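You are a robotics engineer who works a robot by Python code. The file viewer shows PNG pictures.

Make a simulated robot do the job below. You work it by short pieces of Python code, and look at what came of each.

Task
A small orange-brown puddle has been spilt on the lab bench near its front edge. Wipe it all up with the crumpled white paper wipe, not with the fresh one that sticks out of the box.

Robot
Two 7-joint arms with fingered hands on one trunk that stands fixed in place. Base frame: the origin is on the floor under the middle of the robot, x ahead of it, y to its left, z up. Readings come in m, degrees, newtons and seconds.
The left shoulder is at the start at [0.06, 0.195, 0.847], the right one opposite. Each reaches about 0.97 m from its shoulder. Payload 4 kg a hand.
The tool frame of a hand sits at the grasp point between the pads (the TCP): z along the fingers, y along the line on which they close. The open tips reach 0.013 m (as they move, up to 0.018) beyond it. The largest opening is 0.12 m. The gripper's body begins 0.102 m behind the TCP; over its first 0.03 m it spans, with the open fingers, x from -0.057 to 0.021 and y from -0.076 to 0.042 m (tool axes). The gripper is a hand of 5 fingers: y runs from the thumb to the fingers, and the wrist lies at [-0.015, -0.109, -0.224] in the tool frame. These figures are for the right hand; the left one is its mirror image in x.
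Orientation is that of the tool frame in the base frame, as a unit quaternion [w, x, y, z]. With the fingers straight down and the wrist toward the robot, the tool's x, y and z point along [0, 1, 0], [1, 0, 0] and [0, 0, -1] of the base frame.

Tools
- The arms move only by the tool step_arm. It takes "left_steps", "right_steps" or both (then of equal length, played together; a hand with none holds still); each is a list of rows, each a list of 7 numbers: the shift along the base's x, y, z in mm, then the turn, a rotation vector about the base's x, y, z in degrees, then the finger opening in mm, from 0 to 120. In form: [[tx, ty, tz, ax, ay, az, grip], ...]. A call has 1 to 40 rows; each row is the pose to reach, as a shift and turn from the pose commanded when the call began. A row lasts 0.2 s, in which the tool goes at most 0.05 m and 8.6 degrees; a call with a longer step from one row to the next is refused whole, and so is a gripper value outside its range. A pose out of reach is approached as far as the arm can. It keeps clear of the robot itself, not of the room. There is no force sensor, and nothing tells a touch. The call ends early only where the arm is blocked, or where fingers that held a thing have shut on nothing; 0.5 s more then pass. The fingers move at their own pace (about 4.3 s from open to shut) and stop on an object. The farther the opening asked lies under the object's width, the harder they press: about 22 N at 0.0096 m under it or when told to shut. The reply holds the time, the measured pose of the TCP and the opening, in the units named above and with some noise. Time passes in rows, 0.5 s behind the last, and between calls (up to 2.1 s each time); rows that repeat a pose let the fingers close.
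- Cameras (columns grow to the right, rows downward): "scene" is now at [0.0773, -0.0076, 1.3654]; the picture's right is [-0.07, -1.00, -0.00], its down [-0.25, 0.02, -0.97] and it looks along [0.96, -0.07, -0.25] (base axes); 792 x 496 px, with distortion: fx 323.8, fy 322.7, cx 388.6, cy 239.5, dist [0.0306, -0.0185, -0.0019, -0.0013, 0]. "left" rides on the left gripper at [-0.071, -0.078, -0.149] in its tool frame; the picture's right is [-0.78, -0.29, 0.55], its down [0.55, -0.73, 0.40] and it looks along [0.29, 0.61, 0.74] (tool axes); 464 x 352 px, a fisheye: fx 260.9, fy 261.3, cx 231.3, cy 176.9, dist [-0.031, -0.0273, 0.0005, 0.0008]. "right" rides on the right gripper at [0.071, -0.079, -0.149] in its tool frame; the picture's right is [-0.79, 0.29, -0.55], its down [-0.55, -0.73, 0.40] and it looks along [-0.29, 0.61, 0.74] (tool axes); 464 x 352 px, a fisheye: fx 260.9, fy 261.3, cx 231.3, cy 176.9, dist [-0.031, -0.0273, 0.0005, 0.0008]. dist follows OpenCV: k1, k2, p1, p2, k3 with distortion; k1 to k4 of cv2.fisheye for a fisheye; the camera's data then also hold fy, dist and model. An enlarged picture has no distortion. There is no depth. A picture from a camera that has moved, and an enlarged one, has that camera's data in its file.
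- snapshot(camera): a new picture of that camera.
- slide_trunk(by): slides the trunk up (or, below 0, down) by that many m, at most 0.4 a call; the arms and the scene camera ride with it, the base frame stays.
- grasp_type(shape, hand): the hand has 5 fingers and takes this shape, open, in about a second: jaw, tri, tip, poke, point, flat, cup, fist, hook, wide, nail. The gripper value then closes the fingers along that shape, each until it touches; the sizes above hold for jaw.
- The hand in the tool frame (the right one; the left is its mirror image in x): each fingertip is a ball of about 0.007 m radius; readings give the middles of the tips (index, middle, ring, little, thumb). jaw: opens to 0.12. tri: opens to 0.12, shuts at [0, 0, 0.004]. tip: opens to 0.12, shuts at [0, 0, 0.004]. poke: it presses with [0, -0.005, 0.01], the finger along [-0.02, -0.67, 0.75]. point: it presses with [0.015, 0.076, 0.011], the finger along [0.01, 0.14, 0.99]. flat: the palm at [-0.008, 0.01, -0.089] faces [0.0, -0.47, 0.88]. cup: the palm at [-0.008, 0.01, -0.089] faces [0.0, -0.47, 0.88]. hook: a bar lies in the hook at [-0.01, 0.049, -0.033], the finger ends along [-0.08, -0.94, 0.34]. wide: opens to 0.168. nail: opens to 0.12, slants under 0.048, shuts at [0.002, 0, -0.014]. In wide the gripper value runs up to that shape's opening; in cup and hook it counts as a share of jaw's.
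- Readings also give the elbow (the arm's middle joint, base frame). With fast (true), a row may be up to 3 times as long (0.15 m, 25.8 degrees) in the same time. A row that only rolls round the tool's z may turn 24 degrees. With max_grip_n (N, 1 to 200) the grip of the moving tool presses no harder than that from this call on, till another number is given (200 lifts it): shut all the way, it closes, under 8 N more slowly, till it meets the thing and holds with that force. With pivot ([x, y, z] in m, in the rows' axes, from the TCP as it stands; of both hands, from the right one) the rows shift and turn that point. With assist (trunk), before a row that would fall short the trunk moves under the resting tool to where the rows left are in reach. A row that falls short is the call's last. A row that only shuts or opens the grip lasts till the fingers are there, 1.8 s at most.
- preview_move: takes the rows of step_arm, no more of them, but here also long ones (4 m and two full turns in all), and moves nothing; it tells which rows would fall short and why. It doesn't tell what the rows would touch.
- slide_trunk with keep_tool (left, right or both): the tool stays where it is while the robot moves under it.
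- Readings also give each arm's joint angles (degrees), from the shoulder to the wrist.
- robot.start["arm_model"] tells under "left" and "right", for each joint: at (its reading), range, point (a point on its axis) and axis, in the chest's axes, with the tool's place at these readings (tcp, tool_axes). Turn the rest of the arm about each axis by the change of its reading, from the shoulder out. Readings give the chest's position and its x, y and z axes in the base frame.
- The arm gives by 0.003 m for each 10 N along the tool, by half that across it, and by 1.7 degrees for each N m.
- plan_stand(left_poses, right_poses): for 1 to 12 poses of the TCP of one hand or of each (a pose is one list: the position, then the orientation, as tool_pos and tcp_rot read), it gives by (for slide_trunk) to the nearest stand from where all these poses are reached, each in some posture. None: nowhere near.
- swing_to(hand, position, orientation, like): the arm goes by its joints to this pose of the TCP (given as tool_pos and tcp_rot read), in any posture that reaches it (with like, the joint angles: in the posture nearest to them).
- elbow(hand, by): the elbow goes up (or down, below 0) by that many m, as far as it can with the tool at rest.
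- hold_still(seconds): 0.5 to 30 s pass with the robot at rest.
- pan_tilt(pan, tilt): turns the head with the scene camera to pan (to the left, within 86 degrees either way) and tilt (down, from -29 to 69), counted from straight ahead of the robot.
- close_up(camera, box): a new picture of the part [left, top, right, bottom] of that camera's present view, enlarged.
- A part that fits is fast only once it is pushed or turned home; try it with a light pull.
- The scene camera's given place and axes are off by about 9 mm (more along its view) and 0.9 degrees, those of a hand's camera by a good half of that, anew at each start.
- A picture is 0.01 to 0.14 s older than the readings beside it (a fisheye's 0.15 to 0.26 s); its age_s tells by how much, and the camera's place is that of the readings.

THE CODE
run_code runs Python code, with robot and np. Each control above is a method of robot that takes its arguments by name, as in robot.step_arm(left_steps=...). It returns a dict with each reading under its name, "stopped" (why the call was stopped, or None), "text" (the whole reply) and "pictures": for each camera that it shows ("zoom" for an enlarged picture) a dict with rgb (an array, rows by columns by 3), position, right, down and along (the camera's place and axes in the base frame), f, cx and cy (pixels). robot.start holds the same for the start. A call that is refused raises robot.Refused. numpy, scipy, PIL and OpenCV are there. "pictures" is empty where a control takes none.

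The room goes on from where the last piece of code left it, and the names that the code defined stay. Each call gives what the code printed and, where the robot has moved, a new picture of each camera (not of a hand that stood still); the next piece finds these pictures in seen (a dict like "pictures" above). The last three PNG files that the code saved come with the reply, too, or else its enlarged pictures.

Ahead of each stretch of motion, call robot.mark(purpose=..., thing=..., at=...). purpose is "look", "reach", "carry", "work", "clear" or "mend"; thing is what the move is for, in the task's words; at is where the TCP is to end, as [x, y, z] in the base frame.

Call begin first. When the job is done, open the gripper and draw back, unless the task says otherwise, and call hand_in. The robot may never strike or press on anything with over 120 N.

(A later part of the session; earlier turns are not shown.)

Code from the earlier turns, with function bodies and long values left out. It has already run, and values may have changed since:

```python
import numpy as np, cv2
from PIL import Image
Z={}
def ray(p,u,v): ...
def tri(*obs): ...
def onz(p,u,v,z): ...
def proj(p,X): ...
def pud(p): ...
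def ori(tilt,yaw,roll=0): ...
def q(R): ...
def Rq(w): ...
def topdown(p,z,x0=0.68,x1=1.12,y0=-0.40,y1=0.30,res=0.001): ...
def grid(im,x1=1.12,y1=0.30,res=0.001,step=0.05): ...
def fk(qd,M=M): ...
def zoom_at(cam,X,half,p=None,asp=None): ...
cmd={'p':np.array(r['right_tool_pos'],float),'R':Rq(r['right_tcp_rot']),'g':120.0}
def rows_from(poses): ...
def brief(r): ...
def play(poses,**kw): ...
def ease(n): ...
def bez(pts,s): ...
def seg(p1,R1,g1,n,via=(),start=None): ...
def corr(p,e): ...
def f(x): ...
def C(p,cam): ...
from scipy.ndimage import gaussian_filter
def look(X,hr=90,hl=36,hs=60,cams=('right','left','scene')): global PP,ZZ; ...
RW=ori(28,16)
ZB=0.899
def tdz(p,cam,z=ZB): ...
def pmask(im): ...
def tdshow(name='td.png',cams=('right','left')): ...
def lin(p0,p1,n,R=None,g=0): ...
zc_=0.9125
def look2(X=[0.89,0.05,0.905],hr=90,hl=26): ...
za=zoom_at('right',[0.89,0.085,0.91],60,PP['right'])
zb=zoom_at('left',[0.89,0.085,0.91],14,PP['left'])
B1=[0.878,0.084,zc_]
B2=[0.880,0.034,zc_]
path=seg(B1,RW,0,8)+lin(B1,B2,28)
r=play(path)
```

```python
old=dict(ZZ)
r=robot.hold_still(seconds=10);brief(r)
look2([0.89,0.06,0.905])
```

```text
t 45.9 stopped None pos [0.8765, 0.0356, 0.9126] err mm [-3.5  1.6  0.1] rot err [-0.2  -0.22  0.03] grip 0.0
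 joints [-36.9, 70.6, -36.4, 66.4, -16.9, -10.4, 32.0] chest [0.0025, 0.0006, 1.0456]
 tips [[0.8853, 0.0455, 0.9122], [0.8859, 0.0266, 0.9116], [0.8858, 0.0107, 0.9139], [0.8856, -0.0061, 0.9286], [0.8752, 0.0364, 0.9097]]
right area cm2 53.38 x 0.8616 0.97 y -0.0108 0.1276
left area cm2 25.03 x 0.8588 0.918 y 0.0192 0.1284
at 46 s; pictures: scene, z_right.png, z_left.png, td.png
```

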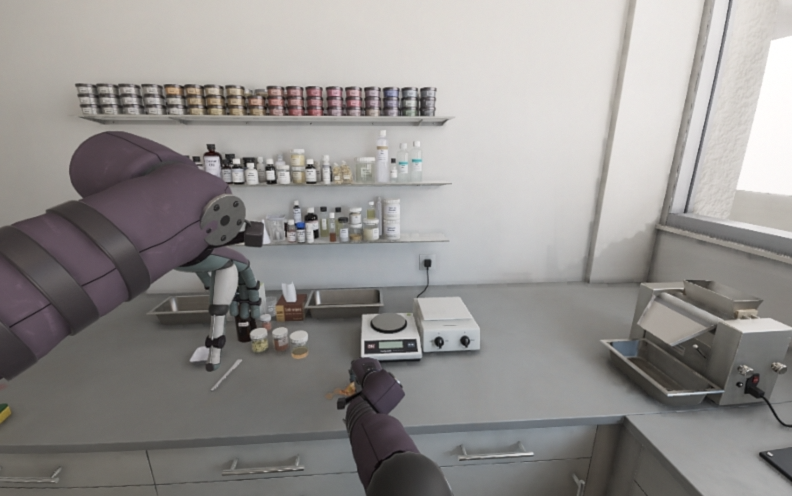

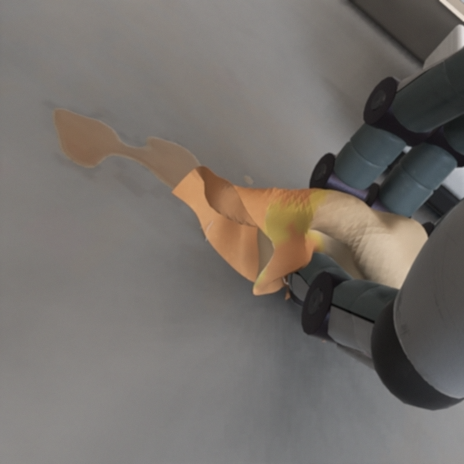

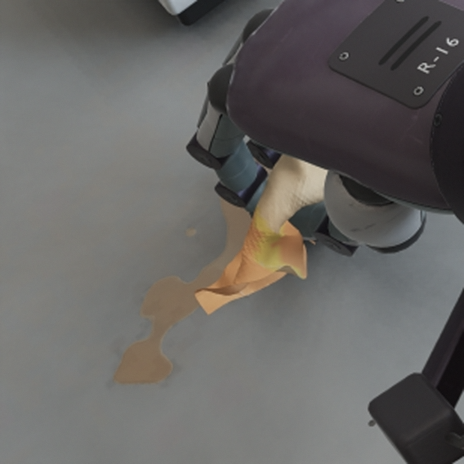

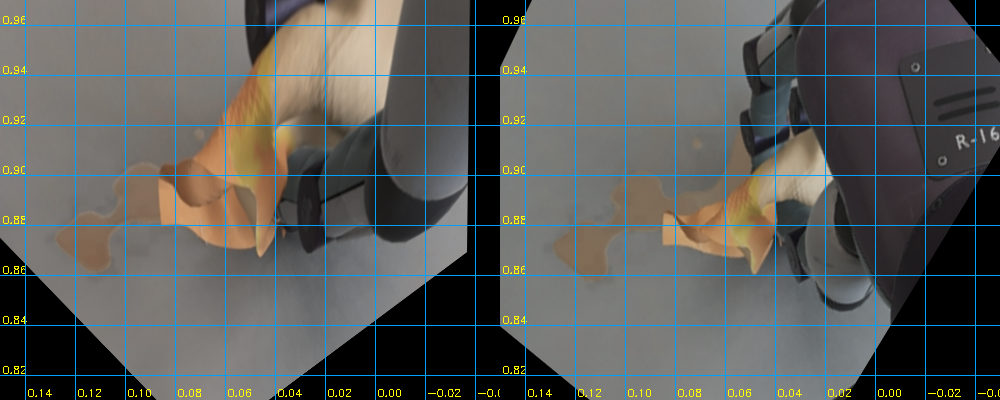

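```python
from scipy.interpolate import CubicSpline
def spline(pts,step,R=None):
    pts=np.array(pts,float);d=np.r_[0,np.cumsum(np.linalg.norm(np.diff(pts,axis=0),axis=1))]
    cs=CubicSpline(d,pts,bc_type='natural');n=int(np.ceil(d[-1]/step))
    return [(cs(s),R or RW,0) for s in np.linspace(0,d[-1],n+1)[1:]]
zc_=0.9115
path=spline([cmd['p'],[0.889,0.062,zc_],[0.888,0.09,zc_],[0.876,0.112,zc_],[0.873,0.135,zc_]],0.003)
print(len(path),robot.preview_move(right_steps=rows_from(path))['text'][:40])
robot.mark(purpose='work',thing='orange-brown puddle',at=[float(v) for v in path[-1][0]])
r=play(path)
def tdz(p,cam,z=ZB):
    return topdown(C(p,cam),z,0.80,0.98,-0.05,0.21,0.0005)
def tdshow(name='td.png',cams=('right','left')):
    ims=[tdz(ZZ[c],c) for c in cams]
    Image.fromarray(np.hstack([grid(i,0.98,0.21,0.0005,0.02) for i in ims])).save(name)
look2([0.89,0.08,0.905],hr=125,hl=36)
```

```text
36 every row is in reach
right fingertips a
t 53.5 stopped None pos [0.8707, 0.1351, 0.9137] err mm [-2.3  0.1  2.2] rot err [-0.2  -0.22  0.03] grip 0.0
 joints [-43.8, 81.3, -43.4, 53.7, -9.6, -1.6, 37.7] chest [0.0022, 0.0008, 1.0457]
 tips [[0.8795, 0.145, 0.9133], [0.8801, 0.1261, 0.9127], [0.88, 0.1102, 0.915], [0.8798, 0.0934, 0.9297], [0.8694, 0.1359, 0.9108]]
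at 53 s; pictures: scene, right, z_right.png, z_left.png, td.png
```

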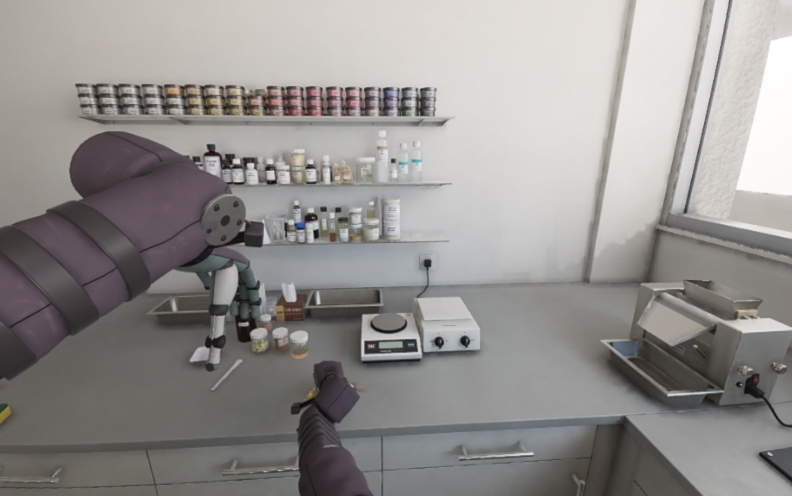

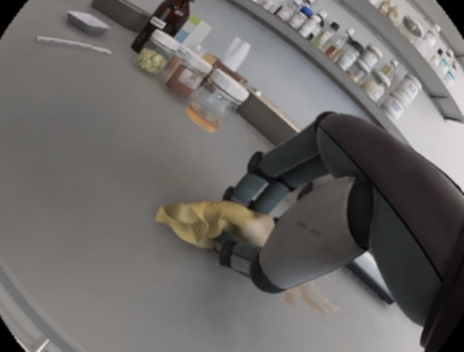

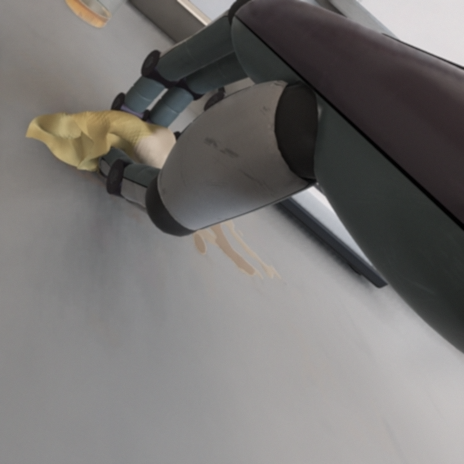

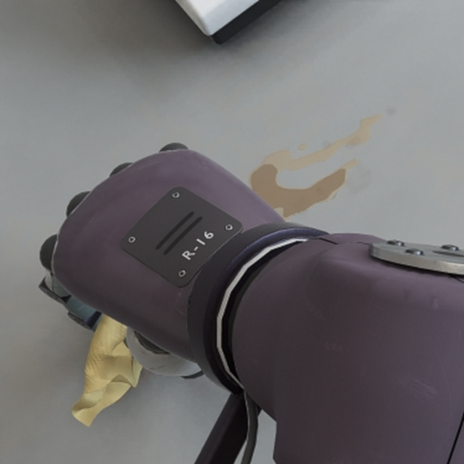

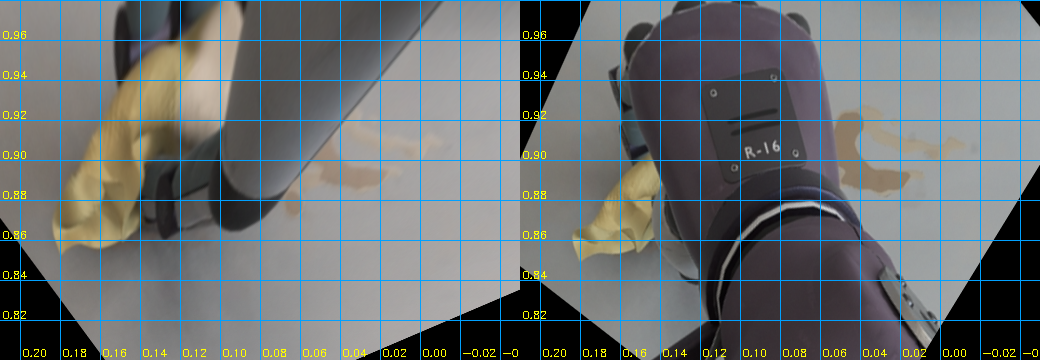

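```python
path=spline([cmd['p'],[0.886,0.125,zc_],[0.902,0.095,zc_],[0.914,0.06,zc_],[0.914,0.03,zc_],[0.909,0.0,zc_],[0.907,-0.022,zc_]],0.0043)
print(len(path),robot.preview_move(right_steps=rows_from(path))['text'][:40])
robot.mark(purpose='work',thing='orange-brown puddle',at=[float(v) for v in path[-1][0]])
r=play(path)
look2([0.89,0.06,0.905],hr=100,hl=36)
```

```text
40 every row is in reach
right fingertips a
t 61.9 stopped None pos [0.9061, -0.0209, 0.9118] err mm [-0.9  1.1  0.3] rot err [-0.11 -0.11 -0.03] grip 0.0
 joints [-25.6, 67.8, -25.6, 61.5, -24.6, -8.2, 27.2] chest [0.0022, 0.0011, 1.0473]
 tips [[0.9149, -0.011, 0.9114], [0.9155, -0.0299, 0.9108], [0.9154, -0.0458, 0.9131], [0.9152, -0.0627, 0.9278], [0.9048, -0.0201, 0.9089]]
at 62 s; pictures: scene, right, z_right.png, z_left.png, td.png
```

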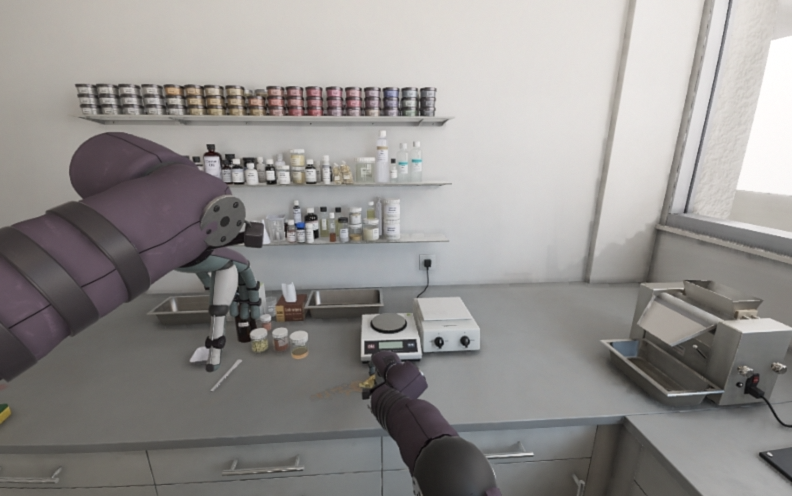

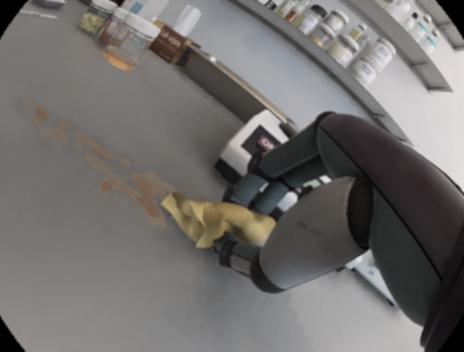

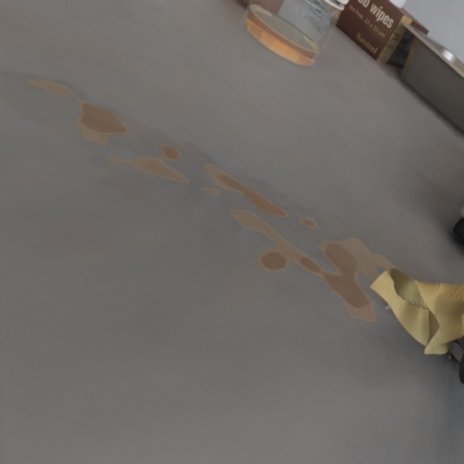

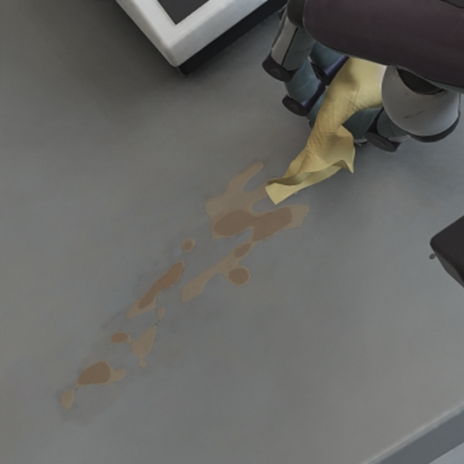

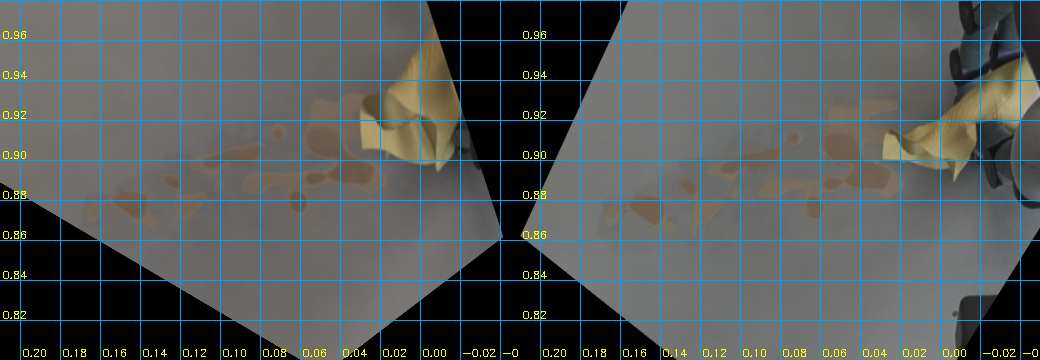

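```python
print('corner',tri((C(ZZ['right'],'r'),371,287),(C(ZZ['left'],'l'),275,204)),'tipB',tri((C(ZZ['right'],'r'),425,353),(C(ZZ['left'],'l'),353,173)))
za=zoom_at('right',[0.905,0.0,0.905],55,PP['right']);zb=zoom_at('left',[0.905,0.0,0.905],14,PP['left'])
Image.fromarray(np.hstack([za['rgb'],zb['rgb']])).save('a.png')
def chroma(im):
    im=gaussian_filter(im.astype(float),(1,1,0));c=(im[...,0]-im[...,2])/(im.sum(2)+1)*3
    return c-np.median(c[im.sum(2)>30])
def cmap(cams=('right','left'),name='c.png'):
    out=[]
    for c in cams:
        v=chroma(tdz(ZZ[c],c));out.append(grid(cv2.applyColorMap(np.clip(v/0.45*255,0,255).astype(np.uint8),cv2.COLORMAP_INFERNO)[...,::-1],0.98,0.21,0.0005,0.02))
    Image.fromarray(np.hstack(out)).save(name)
cmap()
```

```text
corner (array([0.8977, 0.0285, 0.9041]), [1.4, 1.4]) tipB (array([ 0.8808, -0.0058,  0.9097]), [1.2, 1.2])
at 62 s; pictures: a.png, c.png
```

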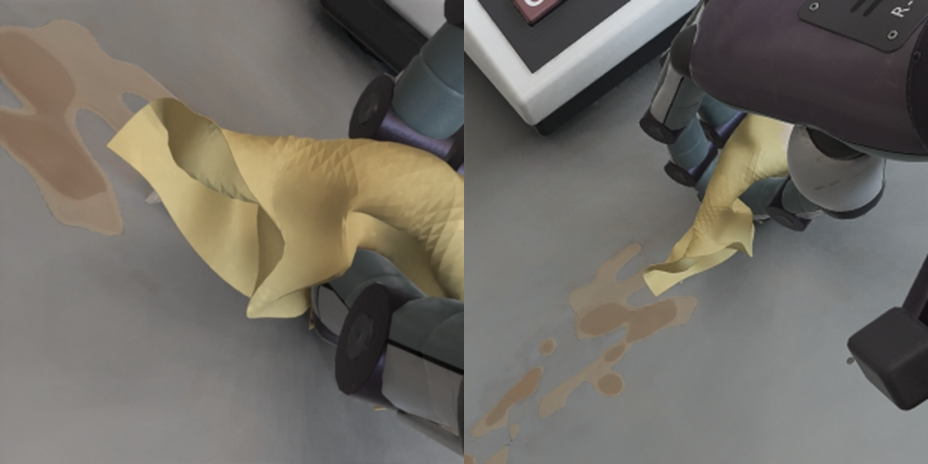

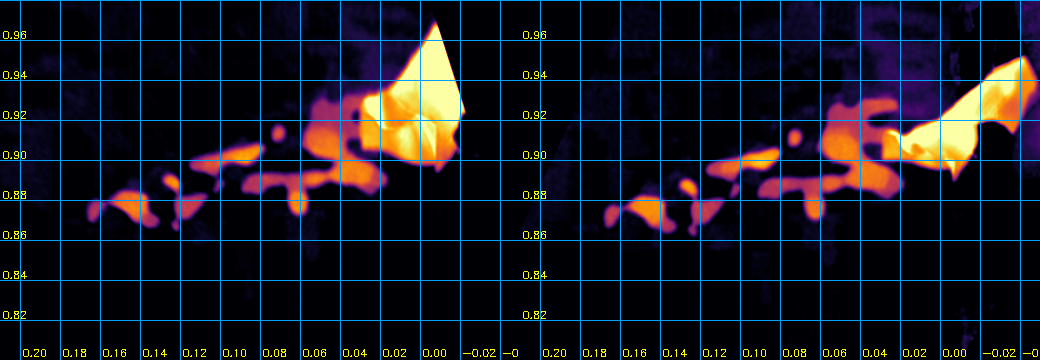

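```python
def playlong(path,**kw):
    n=int(np.ceil(len(path)/40));m=int(np.ceil(len(path)/n))
    for i in range(0,len(path),m):
        r=play(path[i:i+m],**kw)
        if r['stopped']:break
    return r
from scipy.interpolate import PchipInterpolator
def timed(pts,R=None):
    # pts: (x,y,z,seconds from the previous point)
    P=np.array([list(cmd['p'])]+[p[:3] for p in pts],float);t=np.r_[0,np.cumsum([p[3] for p in pts])]
    cs=PchipInterpolator(t,P);n=int(round(t[-1]/0.2))
    return [(cs(s),R or RW,0) for s in np.linspace(0,t[-1],n+1)[1:]]
zc_=0.911
path=timed([(0.927,0.022,zc_,2.0),(0.922,0.036,zc_,2.0),(0.908,0.040,zc_,3.0),(0.894,0.032,zc_,3.0),(0.887,0.055,zc_,4.0),(0.887,0.08,zc_,2.6),(0.879,0.112,0.9105,2.6),(0.876,0.138,0.910,2.6),(0.876,0.146,0.910,2.2)])
robot.mark(purpose='work',thing='orange-brown puddle',at=[float(v) for v in path[-1][0]])
r=playlong(path)
look2([0.89,0.08,0.905],hr=125,hl=36)
Image.fromarray(np.hstack([ZZ['right']['rgb'],ZZ['left']['rgb']])).save('a.png');cmap()
```

```text
t 70.4 stopped None pos [0.9009, 0.0392, 0.9124] err mm [-2.   1.3  1.4] rot err [-0.11 -0.29  0.05] grip 0.0
 joints [-32.1, 73.4, -31.8, 56.8, -18.7, -5.5, 30.4] chest [0.0021, 0.0014, 1.0473]
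 tips [[0.9097, 0.0491, 0.912], [0.9103, 0.0302, 0.9114], [0.9102, 0.0143, 0.9137], [0.91, -0.0026, 0.9284], [0.8996, 0.04, 0.9095]]
t 78.7 stopped None pos [0.8853, 0.0739, 0.9132] err mm [-1.7  0.3  2.2] rot err [-0.18 -0.2  -0.06] grip 0.0
 joints [-37.8, 75.3, -37.0, 58.4, -12.8, -5.4, 31.1] chest [0.0021, 0.0014, 1.0473]
 tips [[0.8941, 0.0838, 0.9128], [0.8947, 0.0649, 0.9122], [0.8946, 0.049, 0.9145], [0.8943, 0.0321, 0.9292], [0.884, 0.0747, 0.9103]]
t 87.0 stopped None pos [0.8737, 0.1469, 0.912] err mm [-2.3  0.9  2. ] rot err [-0.09 -0.26 -0.04] grip 0.0
 joints [-43.3, 83.1, -43.6, 49.8, -7.4, 0.7, 36.4] chest [0.0018, 0.0015, 1.0473]
 tips [[0.8825, 0.1568, 0.9116], [0.8831, 0.1379, 0.911], [0.883, 0.122, 0.9133], [0.8827, 0.1051, 0.928], [0.8724, 0.1477, 0.9091]]
at 87 s; pictures: scene, right, td.png, a.png, c.png
```

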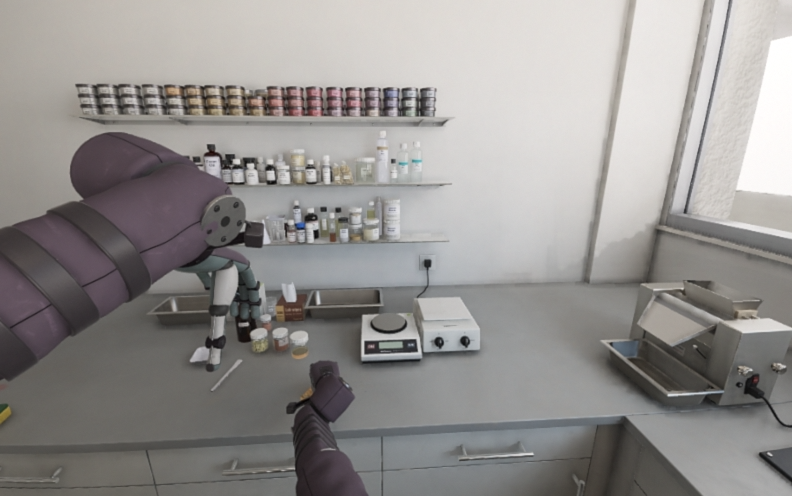

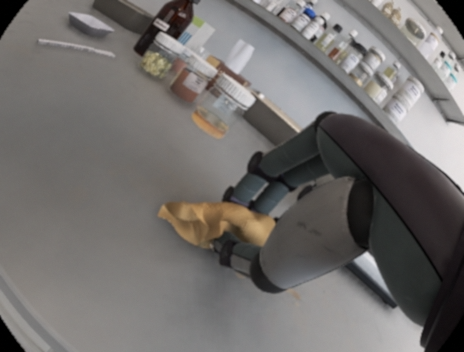

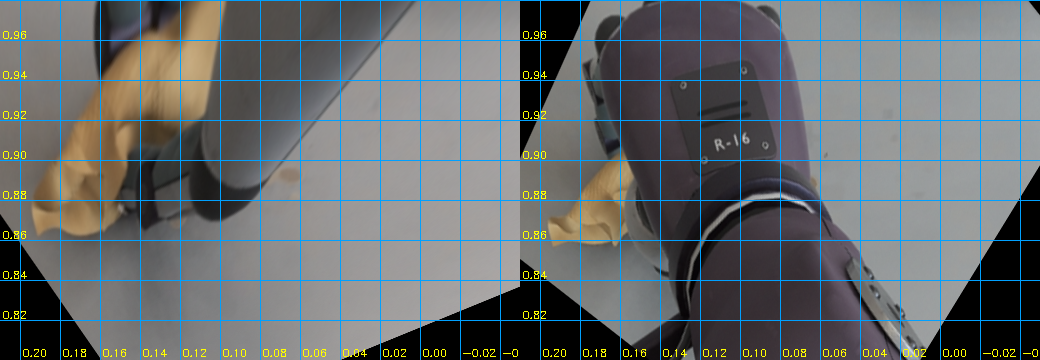

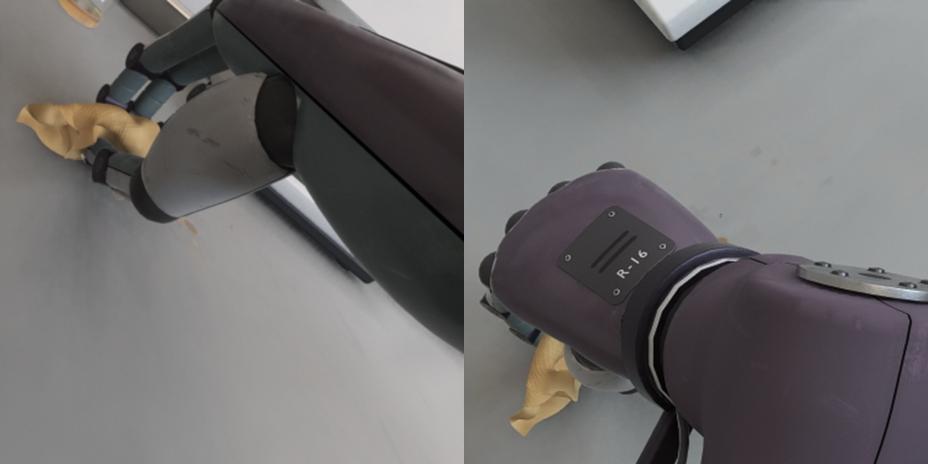

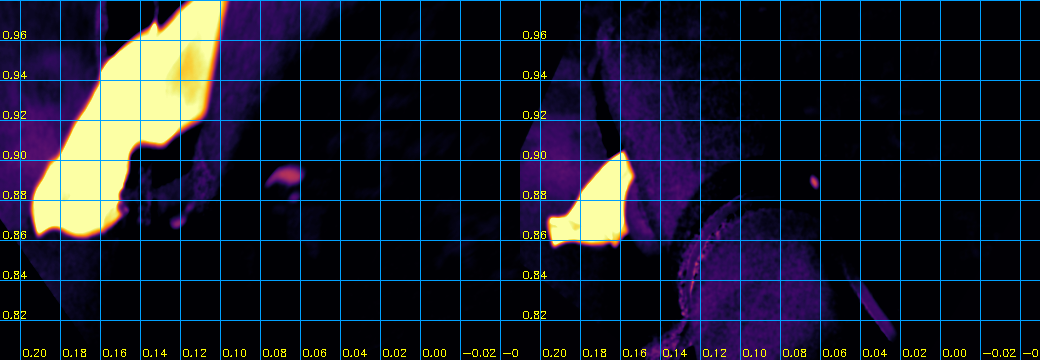

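```python
zc_=0.910
path=timed([(0.876,0.138,zc_,1.6),(0.889,0.12,zc_,2.6),(0.900,0.098,zc_,2.6),(0.907,0.08,zc_,2.2),(0.914,0.064,zc_,2.0),(0.893,0.056,zc_,3.0),(0.894,0.04,zc_,2.4),(0.906,0.015,0.9105,2.6)])
robot.mark(purpose='work',thing='orange-brown puddle',at=[float(v) for v in path[-1][0]])
r=playlong(path)
look2([0.89,0.09,0.905],hr=90,hl=36)
Image.fromarray(np.hstack([ZZ['right']['rgb'],ZZ['left']['rgb']])).save('a.png');cmap()
```

```text
t 93.7 stopped None pos [0.8966, 0.1032, 0.9113] err mm [-1.9  1.8  1.3] rot err [0.16 0.07 0.14] grip 0.0
 joints [-36.3, 79.8, -35.6, 48.1, -12.5, 0.7, 31.5] chest [0.0018, 0.0015, 1.0473]
 tips [[0.9054, 0.1131, 0.9109], [0.906, 0.0943, 0.9102], [0.906, 0.0783, 0.9124], [0.9058, 0.0614, 0.927], [0.8953, 0.104, 0.9084]]
t 100.4 stopped None pos [0.8987, 0.0605, 0.9117] err mm [-1.7  1.2  1.7] rot err [ 0.15 -0.17 -0.05] grip 0.0
 joints [-33.3, 75.1, -32.0, 53.8, -13.8, -2.9, 27.1] chest [0.002, 0.0014, 1.0473]
 tips [[0.9075, 0.0704, 0.9114], [0.9081, 0.0515, 0.9107], [0.908, 0.0356, 0.9129], [0.9077, 0.0186, 0.9275], [0.8974, 0.0613, 0.9088]]
t 106.9 stopped None pos [0.9025, 0.0176, 0.9117] err mm [-3.5  2.6  1.2] rot err [0.05 0.15 0.19] grip 0.0
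 joints [-28.8, 70.7, -27.1, 57.8, -17.7, -5.1, 24.1] chest [0.0019, 0.0013, 1.0473]
 tips [[0.9113, 0.0275, 0.9113], [0.9119, 0.0087, 0.9106], [0.9119, -0.0073, 0.9129], [0.9107, -0.0244, 0.9266], [0.9012, 0.0184, 0.9088]]
at 107 s; pictures: scene, right, td.png, a.png, c.png
```

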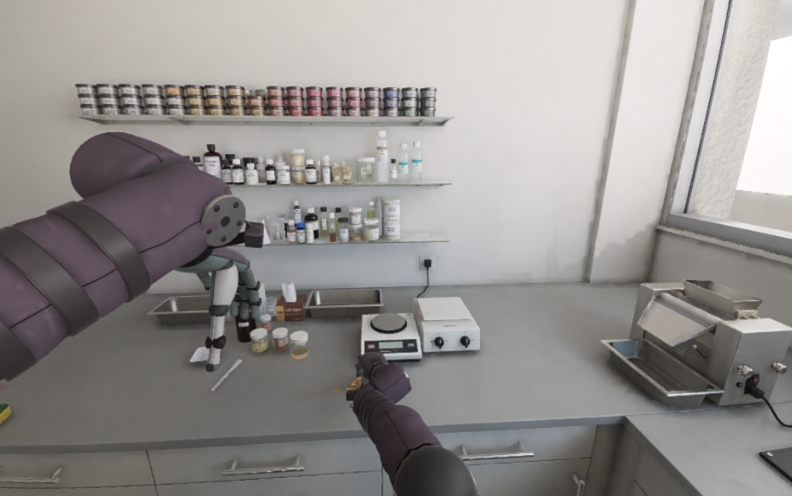

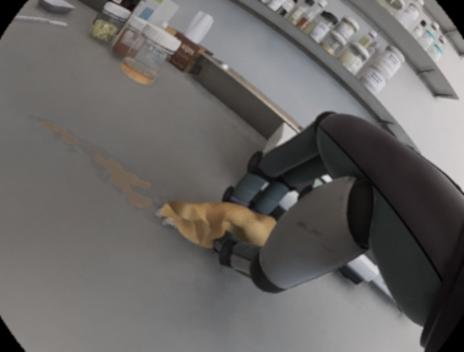

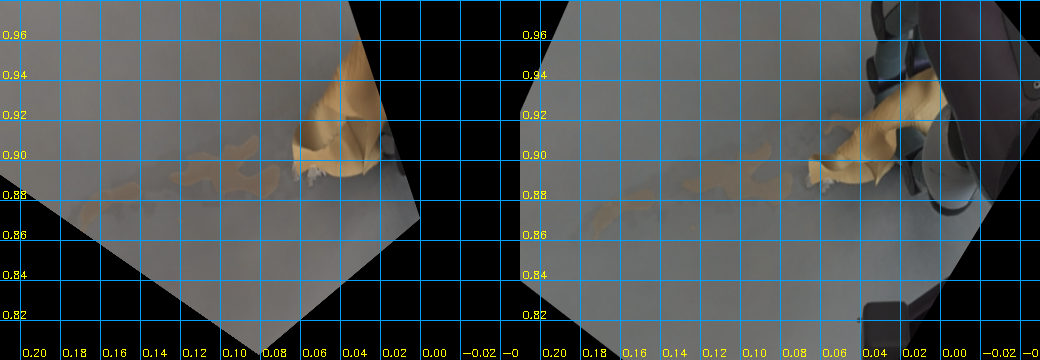

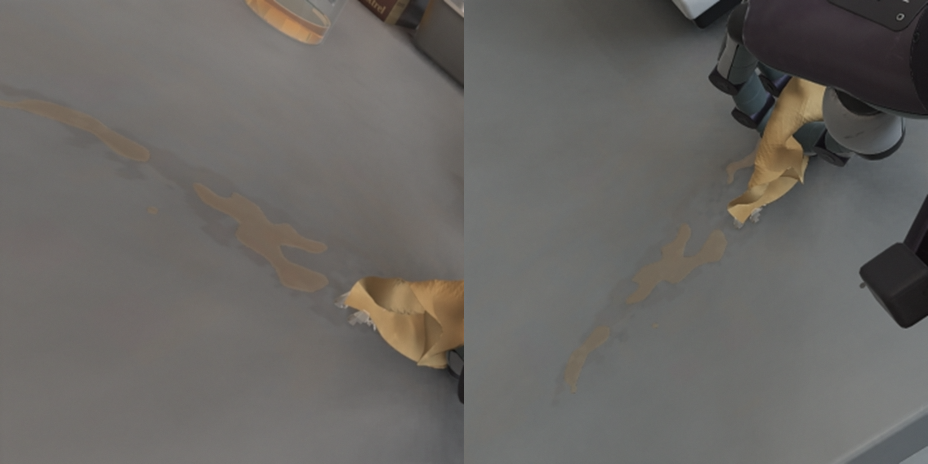

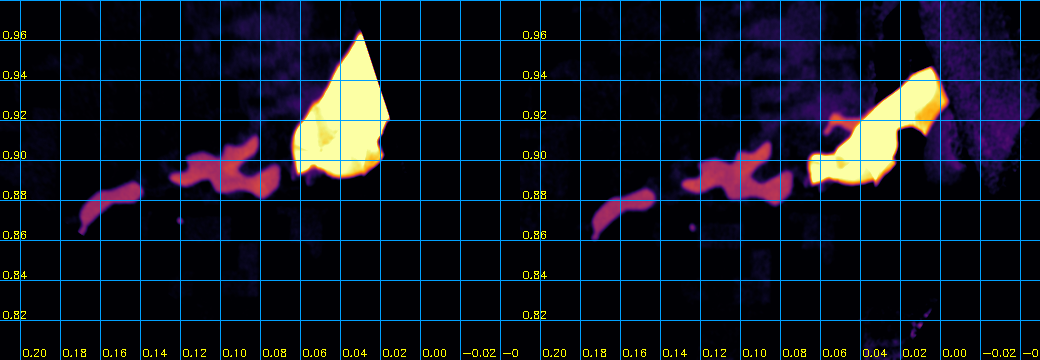

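```python
path=timed([(0.921,0.040,zc_,2.2),(0.917,0.052,zc_,2.0),(0.890,0.066,zc_,3.2),(0.890,0.080,zc_,2.0),(0.904,0.088,zc_,2.2),(0.893,0.104,zc_,2.6),(0.890,0.125,zc_,2.4),(0.883,0.150,zc_,2.6),(0.873,0.165,zc_,2.6),(0.871,0.168,zc_,2.0)])
robot.mark(purpose='work',thing='orange-brown puddle',at=[float(v) for v in path[-1][0]])
print(robot.preview_move(right_steps=rows_from(path[::4]+[([0.868,0.165,0.955],RW,0)]))['text'][:40])
r=playlong(path)
L1=[0.875,0.03,0.965]
robot.mark(purpose='carry',thing='crumpled white paper wipe',at=[0.893,-0.246,0.925])
r=play(seg(L1,RW,0,11,via=[[0.869,0.168,0.965],[0.87,0.13,0.968]]))
look2([0.89,0.10,0.90],hr=85,hl=36)
Image.fromarray(np.hstack([ZZ['right']['rgb'],ZZ['left']['rgb']])).save('a.png');cmap()
```

```text
every row is in reach
right fingertips a
t 115.3 stopped None pos [0.8892, 0.0698, 0.9124] err mm [-0.8 -0.2  2.4] rot err [0.02 0.07 0.01] grip 0.0
 joints [-36.3, 74.7, -34.7, 57.0, -11.5, -4.1, 27.7] chest [0.0019, 0.0013, 1.0473]
 tips [[0.898, 0.0797, 0.912], [0.8986, 0.0608, 0.9113], [0.8985, 0.0449, 0.9136], [0.8973, 0.0278, 0.9273], [0.8879, 0.0706, 0.9095]]
t 123.7 stopped None pos [0.8905, 0.1198, 0.9115] err mm [-0.3  0.4  1.5] rot err [-0.04  0.22  0.17] grip 0.0
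 joints [-38.4, 81.3, -38.2, 47.3, -9.6, 1.6, 32.0] chest [0.0018, 0.0014, 1.0473]
 tips [[0.8993, 0.1297, 0.9111], [0.8999, 0.1109, 0.9104], [0.8999, 0.0949, 0.9127], [0.8987, 0.0778, 0.9264], [0.8892, 0.1206, 0.9086]]
t 131.6 stopped None pos [0.8712, 0.168, 0.9115] err mm [0.2 0.  1.5] rot err [0.02 0.07 0.01] grip 0.0
 joints [-44.0, 85.2, -44.7, 46.2, -5.8, 3.5, 37.1] chest [0.0018, 0.0015, 1.0473]
 tips [[0.88, 0.1779, 0.9111], [0.8806, 0.159, 0.9104], [0.8805, 0.1431, 0.9127], [0.8793, 0.126, 0.9264], [0.8699, 0.1688, 0.9086]]
t 134.4 stopped None pos [0.8735, 0.0317, 0.9675] err mm [-1.5  1.7  2.5] rot err [-0.11  0.13  0.15] grip 0.0
 joints [-35.6, 63.5, -30.1, 65.6, -12.7, -3.4, 21.0] chest [0.0021, 0.0013, 1.0473]
 tips [[0.8823, 0.0416, 0.9671], [0.8829, 0.0228, 0.9665], [0.8829, 0.0068, 0.9687], [0.8817, -0.0103, 0.9825], [0.8722, 0.0325, 0.9646]]
at 134 s; pictures: scene, right, td.png, a.png, c.png
```

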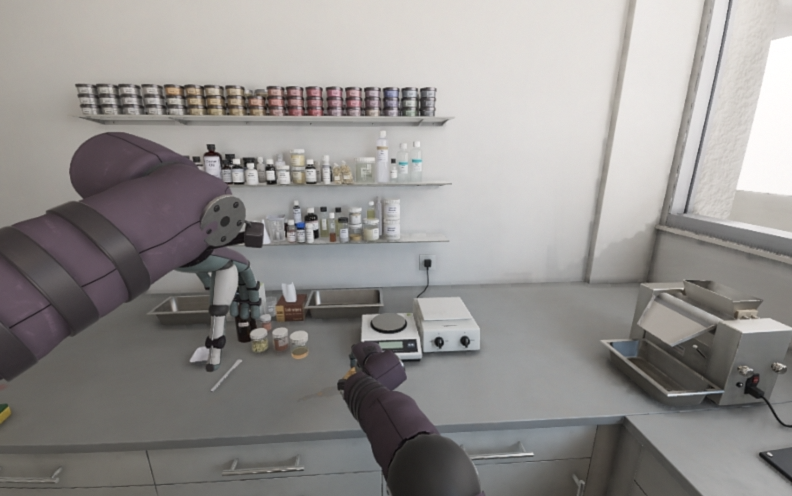

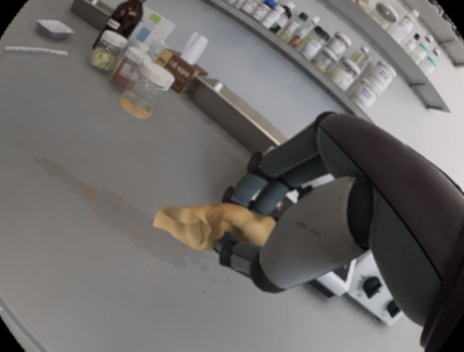

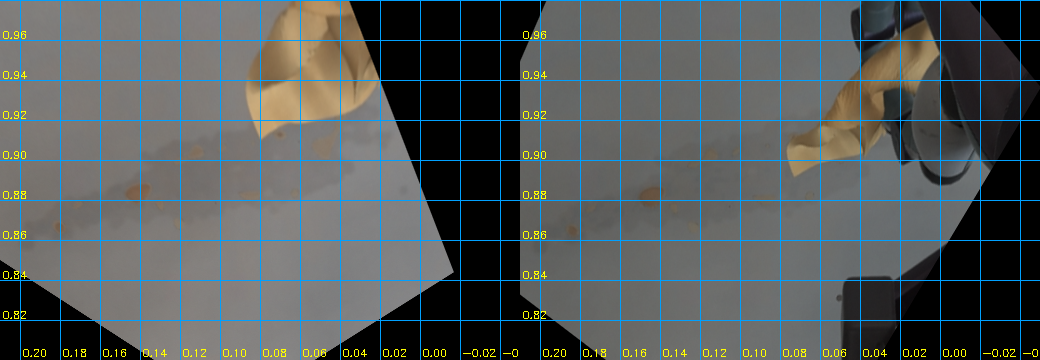

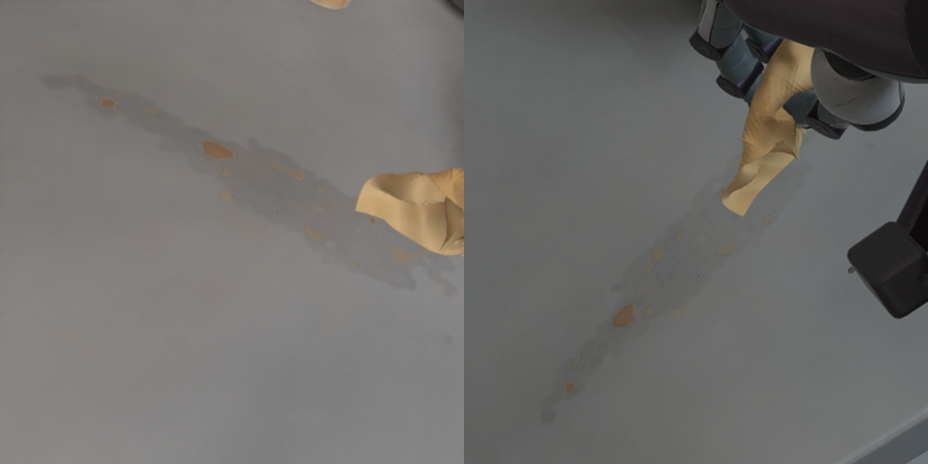

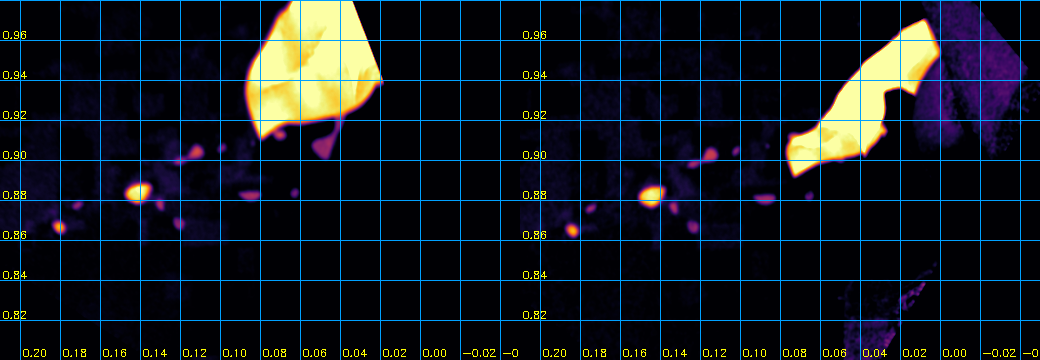

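```python
X=[0.868,0.05,0.955]
za=zoom_at('right',X,62,PP['right']);zb=zoom_at('left',X,18,PP['left']);zc=zoom_at('scene',X,28,PP['scene'])
Image.fromarray(np.hstack([za['rgb'],zb['rgb']])).save('a.png');Image.fromarray(zc['rgb']).save('b.png')
zd=zoom_at('right',[0.89,0.13,0.9],45,PP['right']);ze=zoom_at('right',[0.90,0.04,0.9],55,PP['right'])
Image.fromarray(np.hstack([zd['rgb'],ze['rgb']])).save('c.png')
```

```text
at 134 s; pictures: a.png, b.png, c.png
```

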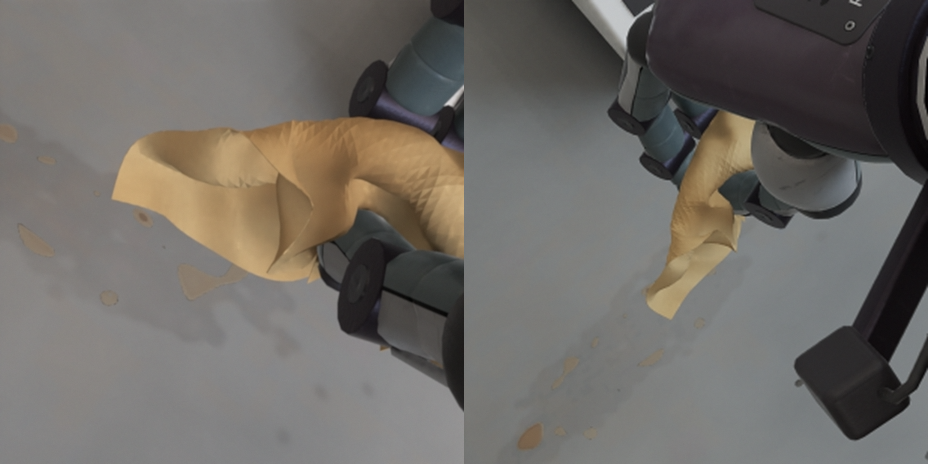

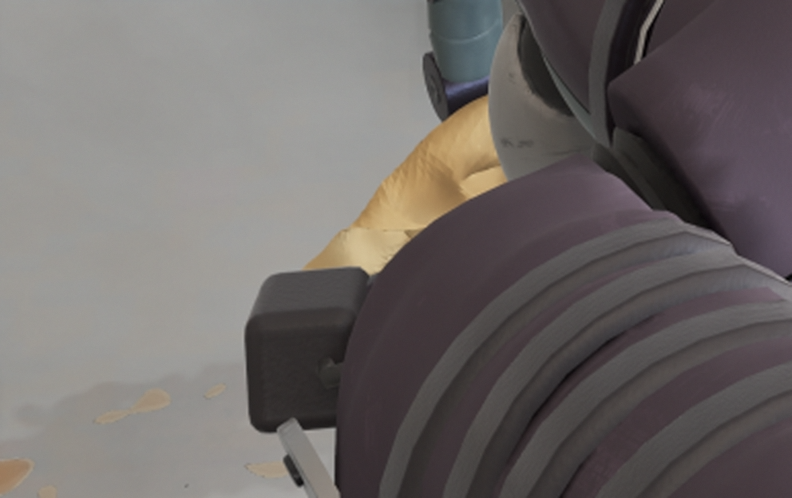

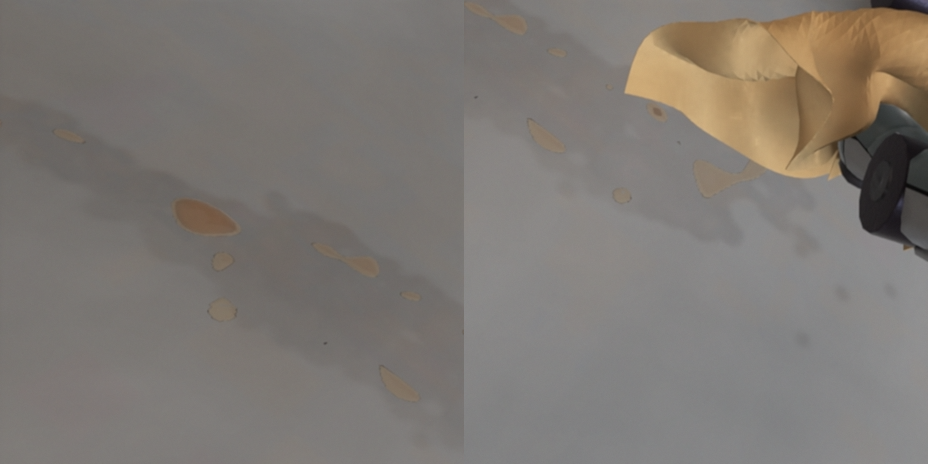

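```python
zd_=0.913;zh=0.942
def hop(p0,p1,n,h=0.955):
    p0=np.array(p0,float);p1=np.array(p1,float)
    return [(bez([p0,[p0[0],p0[1],h],[p1[0],p1[1],h],p1],s),RW,0) for s in ease(n)]
def blot(p,n=12):
    return [(np.array(p)-[0,0,0.0015*i/n],RW,0) for i in range(1,n+1)]
D1=[0.873,0.160,zd_];D2=[0.886,0.123,zd_];D3=[0.907,0.090,zd_]
robot.mark(purpose='work',thing='orange-brown puddle',at=D1)
p1=seg(D1,RW,0,10,via=[[0.873,0.16,0.965],[0.873,0.16,0.945]])+blot(D1)
r=play(p1)
robot.mark(purpose='work',thing='orange-brown puddle',at=D2)
p2=hop(cmd['p'],D2,8)+blot(D2,15)
p2+=seg([D3[0],D3[1],zh],RW,0,5,via=[[D2[0],D2[1],0.947]],start=p2[-1])
r=play(p2)
def look3(X=[0.89,0.12,0.90]):
    look2(X,hr=85,hl=32)
    Image.fromarray(np.hstack([ZZ['right']['rgb'],ZZ['left']['rgb']])).save('a.png');cmap()
look3()
```

```text
t 139.8 stopped None pos [0.871, 0.1591, 0.9135] err mm [-2.  -0.9  2. ] rot err [-0.06 -0.18  0.14] grip 0.0
 joints [-43.8, 84.3, -44.3, 47.3, -4.3, 2.7, 34.6] chest [0.0024, 0.0015, 1.0468]
 tips [[0.8798, 0.169, 0.9131], [0.8804, 0.1502, 0.9125], [0.8804, 0.1342, 0.9148], [0.8791, 0.1171, 0.9285], [0.8697, 0.1599, 0.9106]]
t 146.0 stopped None pos [0.9043, 0.0907, 0.9421] err mm [-2.7  0.7  0.1] rot err [-0.06 -0.18  0.14] grip 0.0
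 joints [-34.0, 76.7, -31.3, 45.2, -11.1, 4.8, 24.7] chest [0.0026, 0.0012, 1.0468]
 tips [[0.9131, 0.1006, 0.9417], [0.9137, 0.0818, 0.9411], [0.9137, 0.0658, 0.9434], [0.9124, 0.0487, 0.9571], [0.903, 0.0915, 0.9392]]
at 146 s; pictures: scene, right, td.png, a.png, c.png
```

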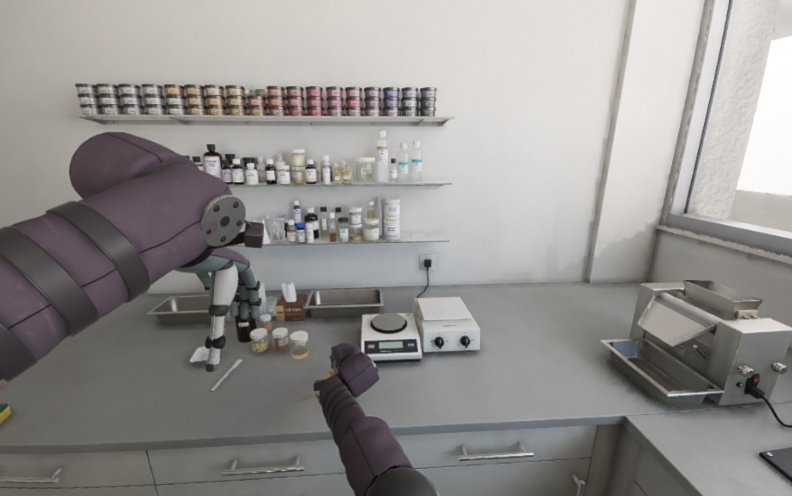

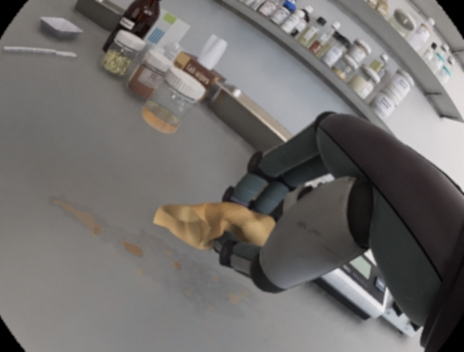

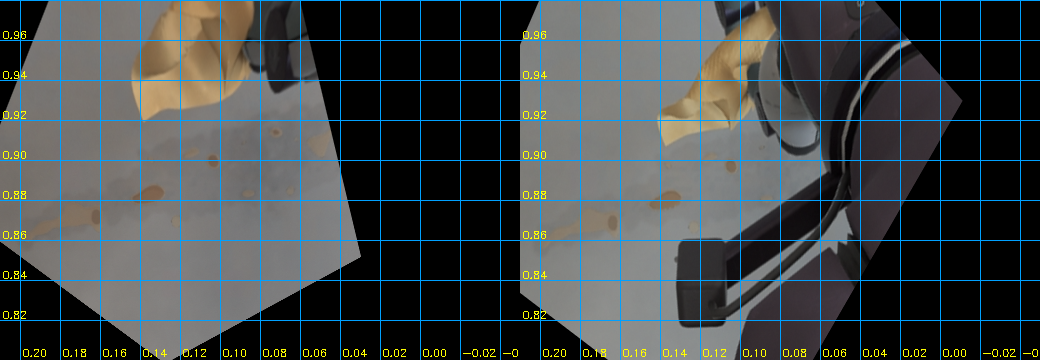

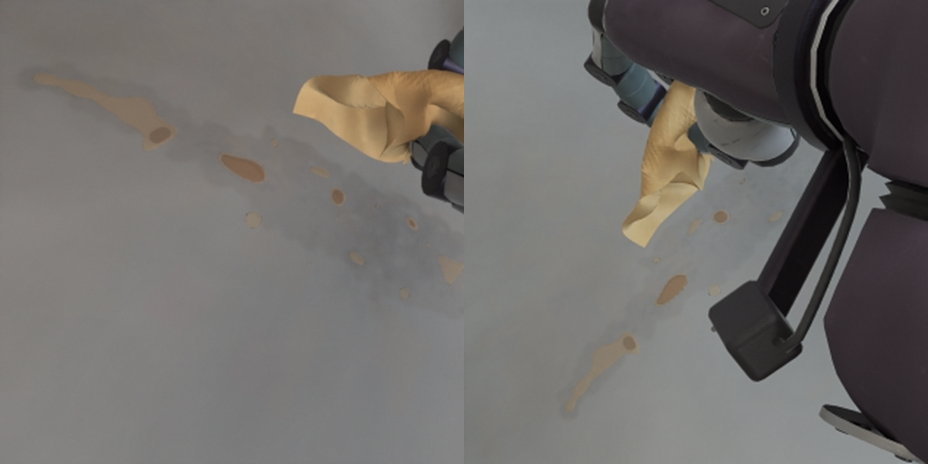

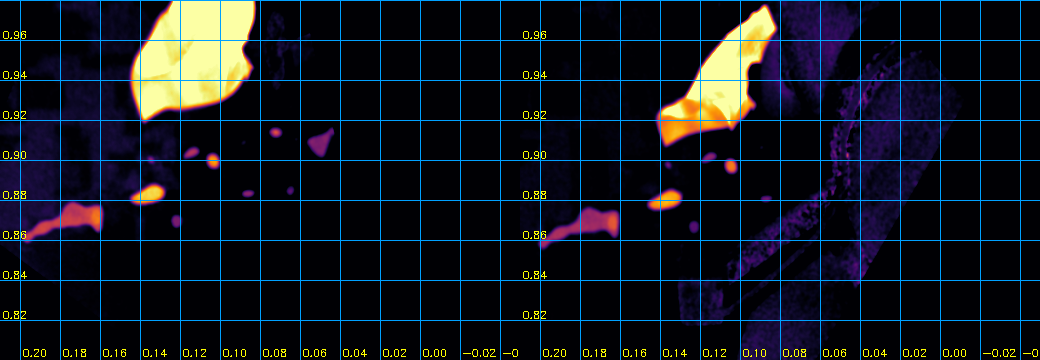

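```python
def spots(p,cam,thr=0.07,xmax=0.935):
    im=topdown(C(p,cam),ZB,0.83,0.95,-0.05,0.24,0.00025);v=chroma(im)
    n,l,st,ce=cv2.connectedComponentsWithStats((v>thr).astype(np.uint8))
    for i in range(1,n):
        a=st[i,4]*0.0625
        if a>2 and st[i,1]>0: print(cam,'x %.3f y %.3f area mm2 %.0f chroma %.2f max %.2f'%(0.95-ce[i,1]*.00025,0.24-ce[i,0]*.00025,a,np.median(v[l==i]),v[l==i].max()))
    return im
def survey(hr=125,X=[0.89,0.11,0.9]):
    z=zoom_at('right',X,hr);im=spots(z,'right');return z,im
z0,i0=survey()
r=robot.hold_still(seconds=15)
z1_,i1=survey()
Image.fromarray(np.vstack([grid(i,0.95,0.24,0.00025,0.02) for i in (i0,i1)])).save('a.png')
Image.fromarray(np.hstack([z0['rgb'],z1_['rgb']])).save('b.png')
v=chroma(Z['r2']['rgb']);print('orig puddle chroma',v[240:248,160:172].mean())
```

```text
right x 0.912 y 0.048 area mm2 137 chroma 0.14 max 0.18
right x 0.914 y 0.072 area mm2 23 chroma 0.13 max 0.23
right x 0.904 y 0.115 area mm2 34 chroma 0.13 max 0.22
right x 0.900 y 0.104 area mm2 50 chroma 0.20 max 0.37
right x 0.900 y 0.135 area mm2 16 chroma 0.10 max 0.16
right x 0.883 y 0.136 area mm2 160 chroma 0.30 max 0.43
right x 0.885 y 0.065 area mm2 6 chroma 0.09 max 0.11
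right x 0.883 y 0.086 area mm2 15 chroma 0.12 max 0.17
right x 0.870 y 0.176 area mm2 417 chroma 0.23 max 0.34
right x 0.874 y 0.188 area mm2 3 chroma 0.07 max 0.08
right x 0.871 y 0.213 area mm2 5 chroma 0.07 max 0.08
right x 0.870 y 0.122 area mm2 26 chroma 0.13 max 0.17
right x 0.912 y 0.048 area mm2 136 chroma 0.13 max 0.17
right x 0.913 y 0.072 area mm2 23 chroma 0.13 max 0.23
right x 0.903 y 0.115 area mm2 32 chroma 0.14 max 0.21
right x 0.899 y 0.104 area mm2 50 chroma 0.20 max 0.36
right x 0.900 y 0.135 area mm2 16 chroma 0.10 max 0.16
right x 0.882 y 0.136 area mm2 161 chroma 0.30 max 0.43
right x 0.884 y 0.065 area mm2 8 chroma 0.09 max 0.12
right x 0.883 y 0.086 area mm2 16 chroma 0.12 max 0.17
right x 0.869 y 0.176 area mm2 408 chroma 0.23 max 0.33
right x 0.874 y 0.187 area mm2 7 chroma 0.07 max 0.08
right x 0.869 y 0.122 area mm2 26 chroma 0.13 max 0.17
orig puddle chroma 0.7193308691599686
at 161 s; pictures: scene, a.png, b.png
```

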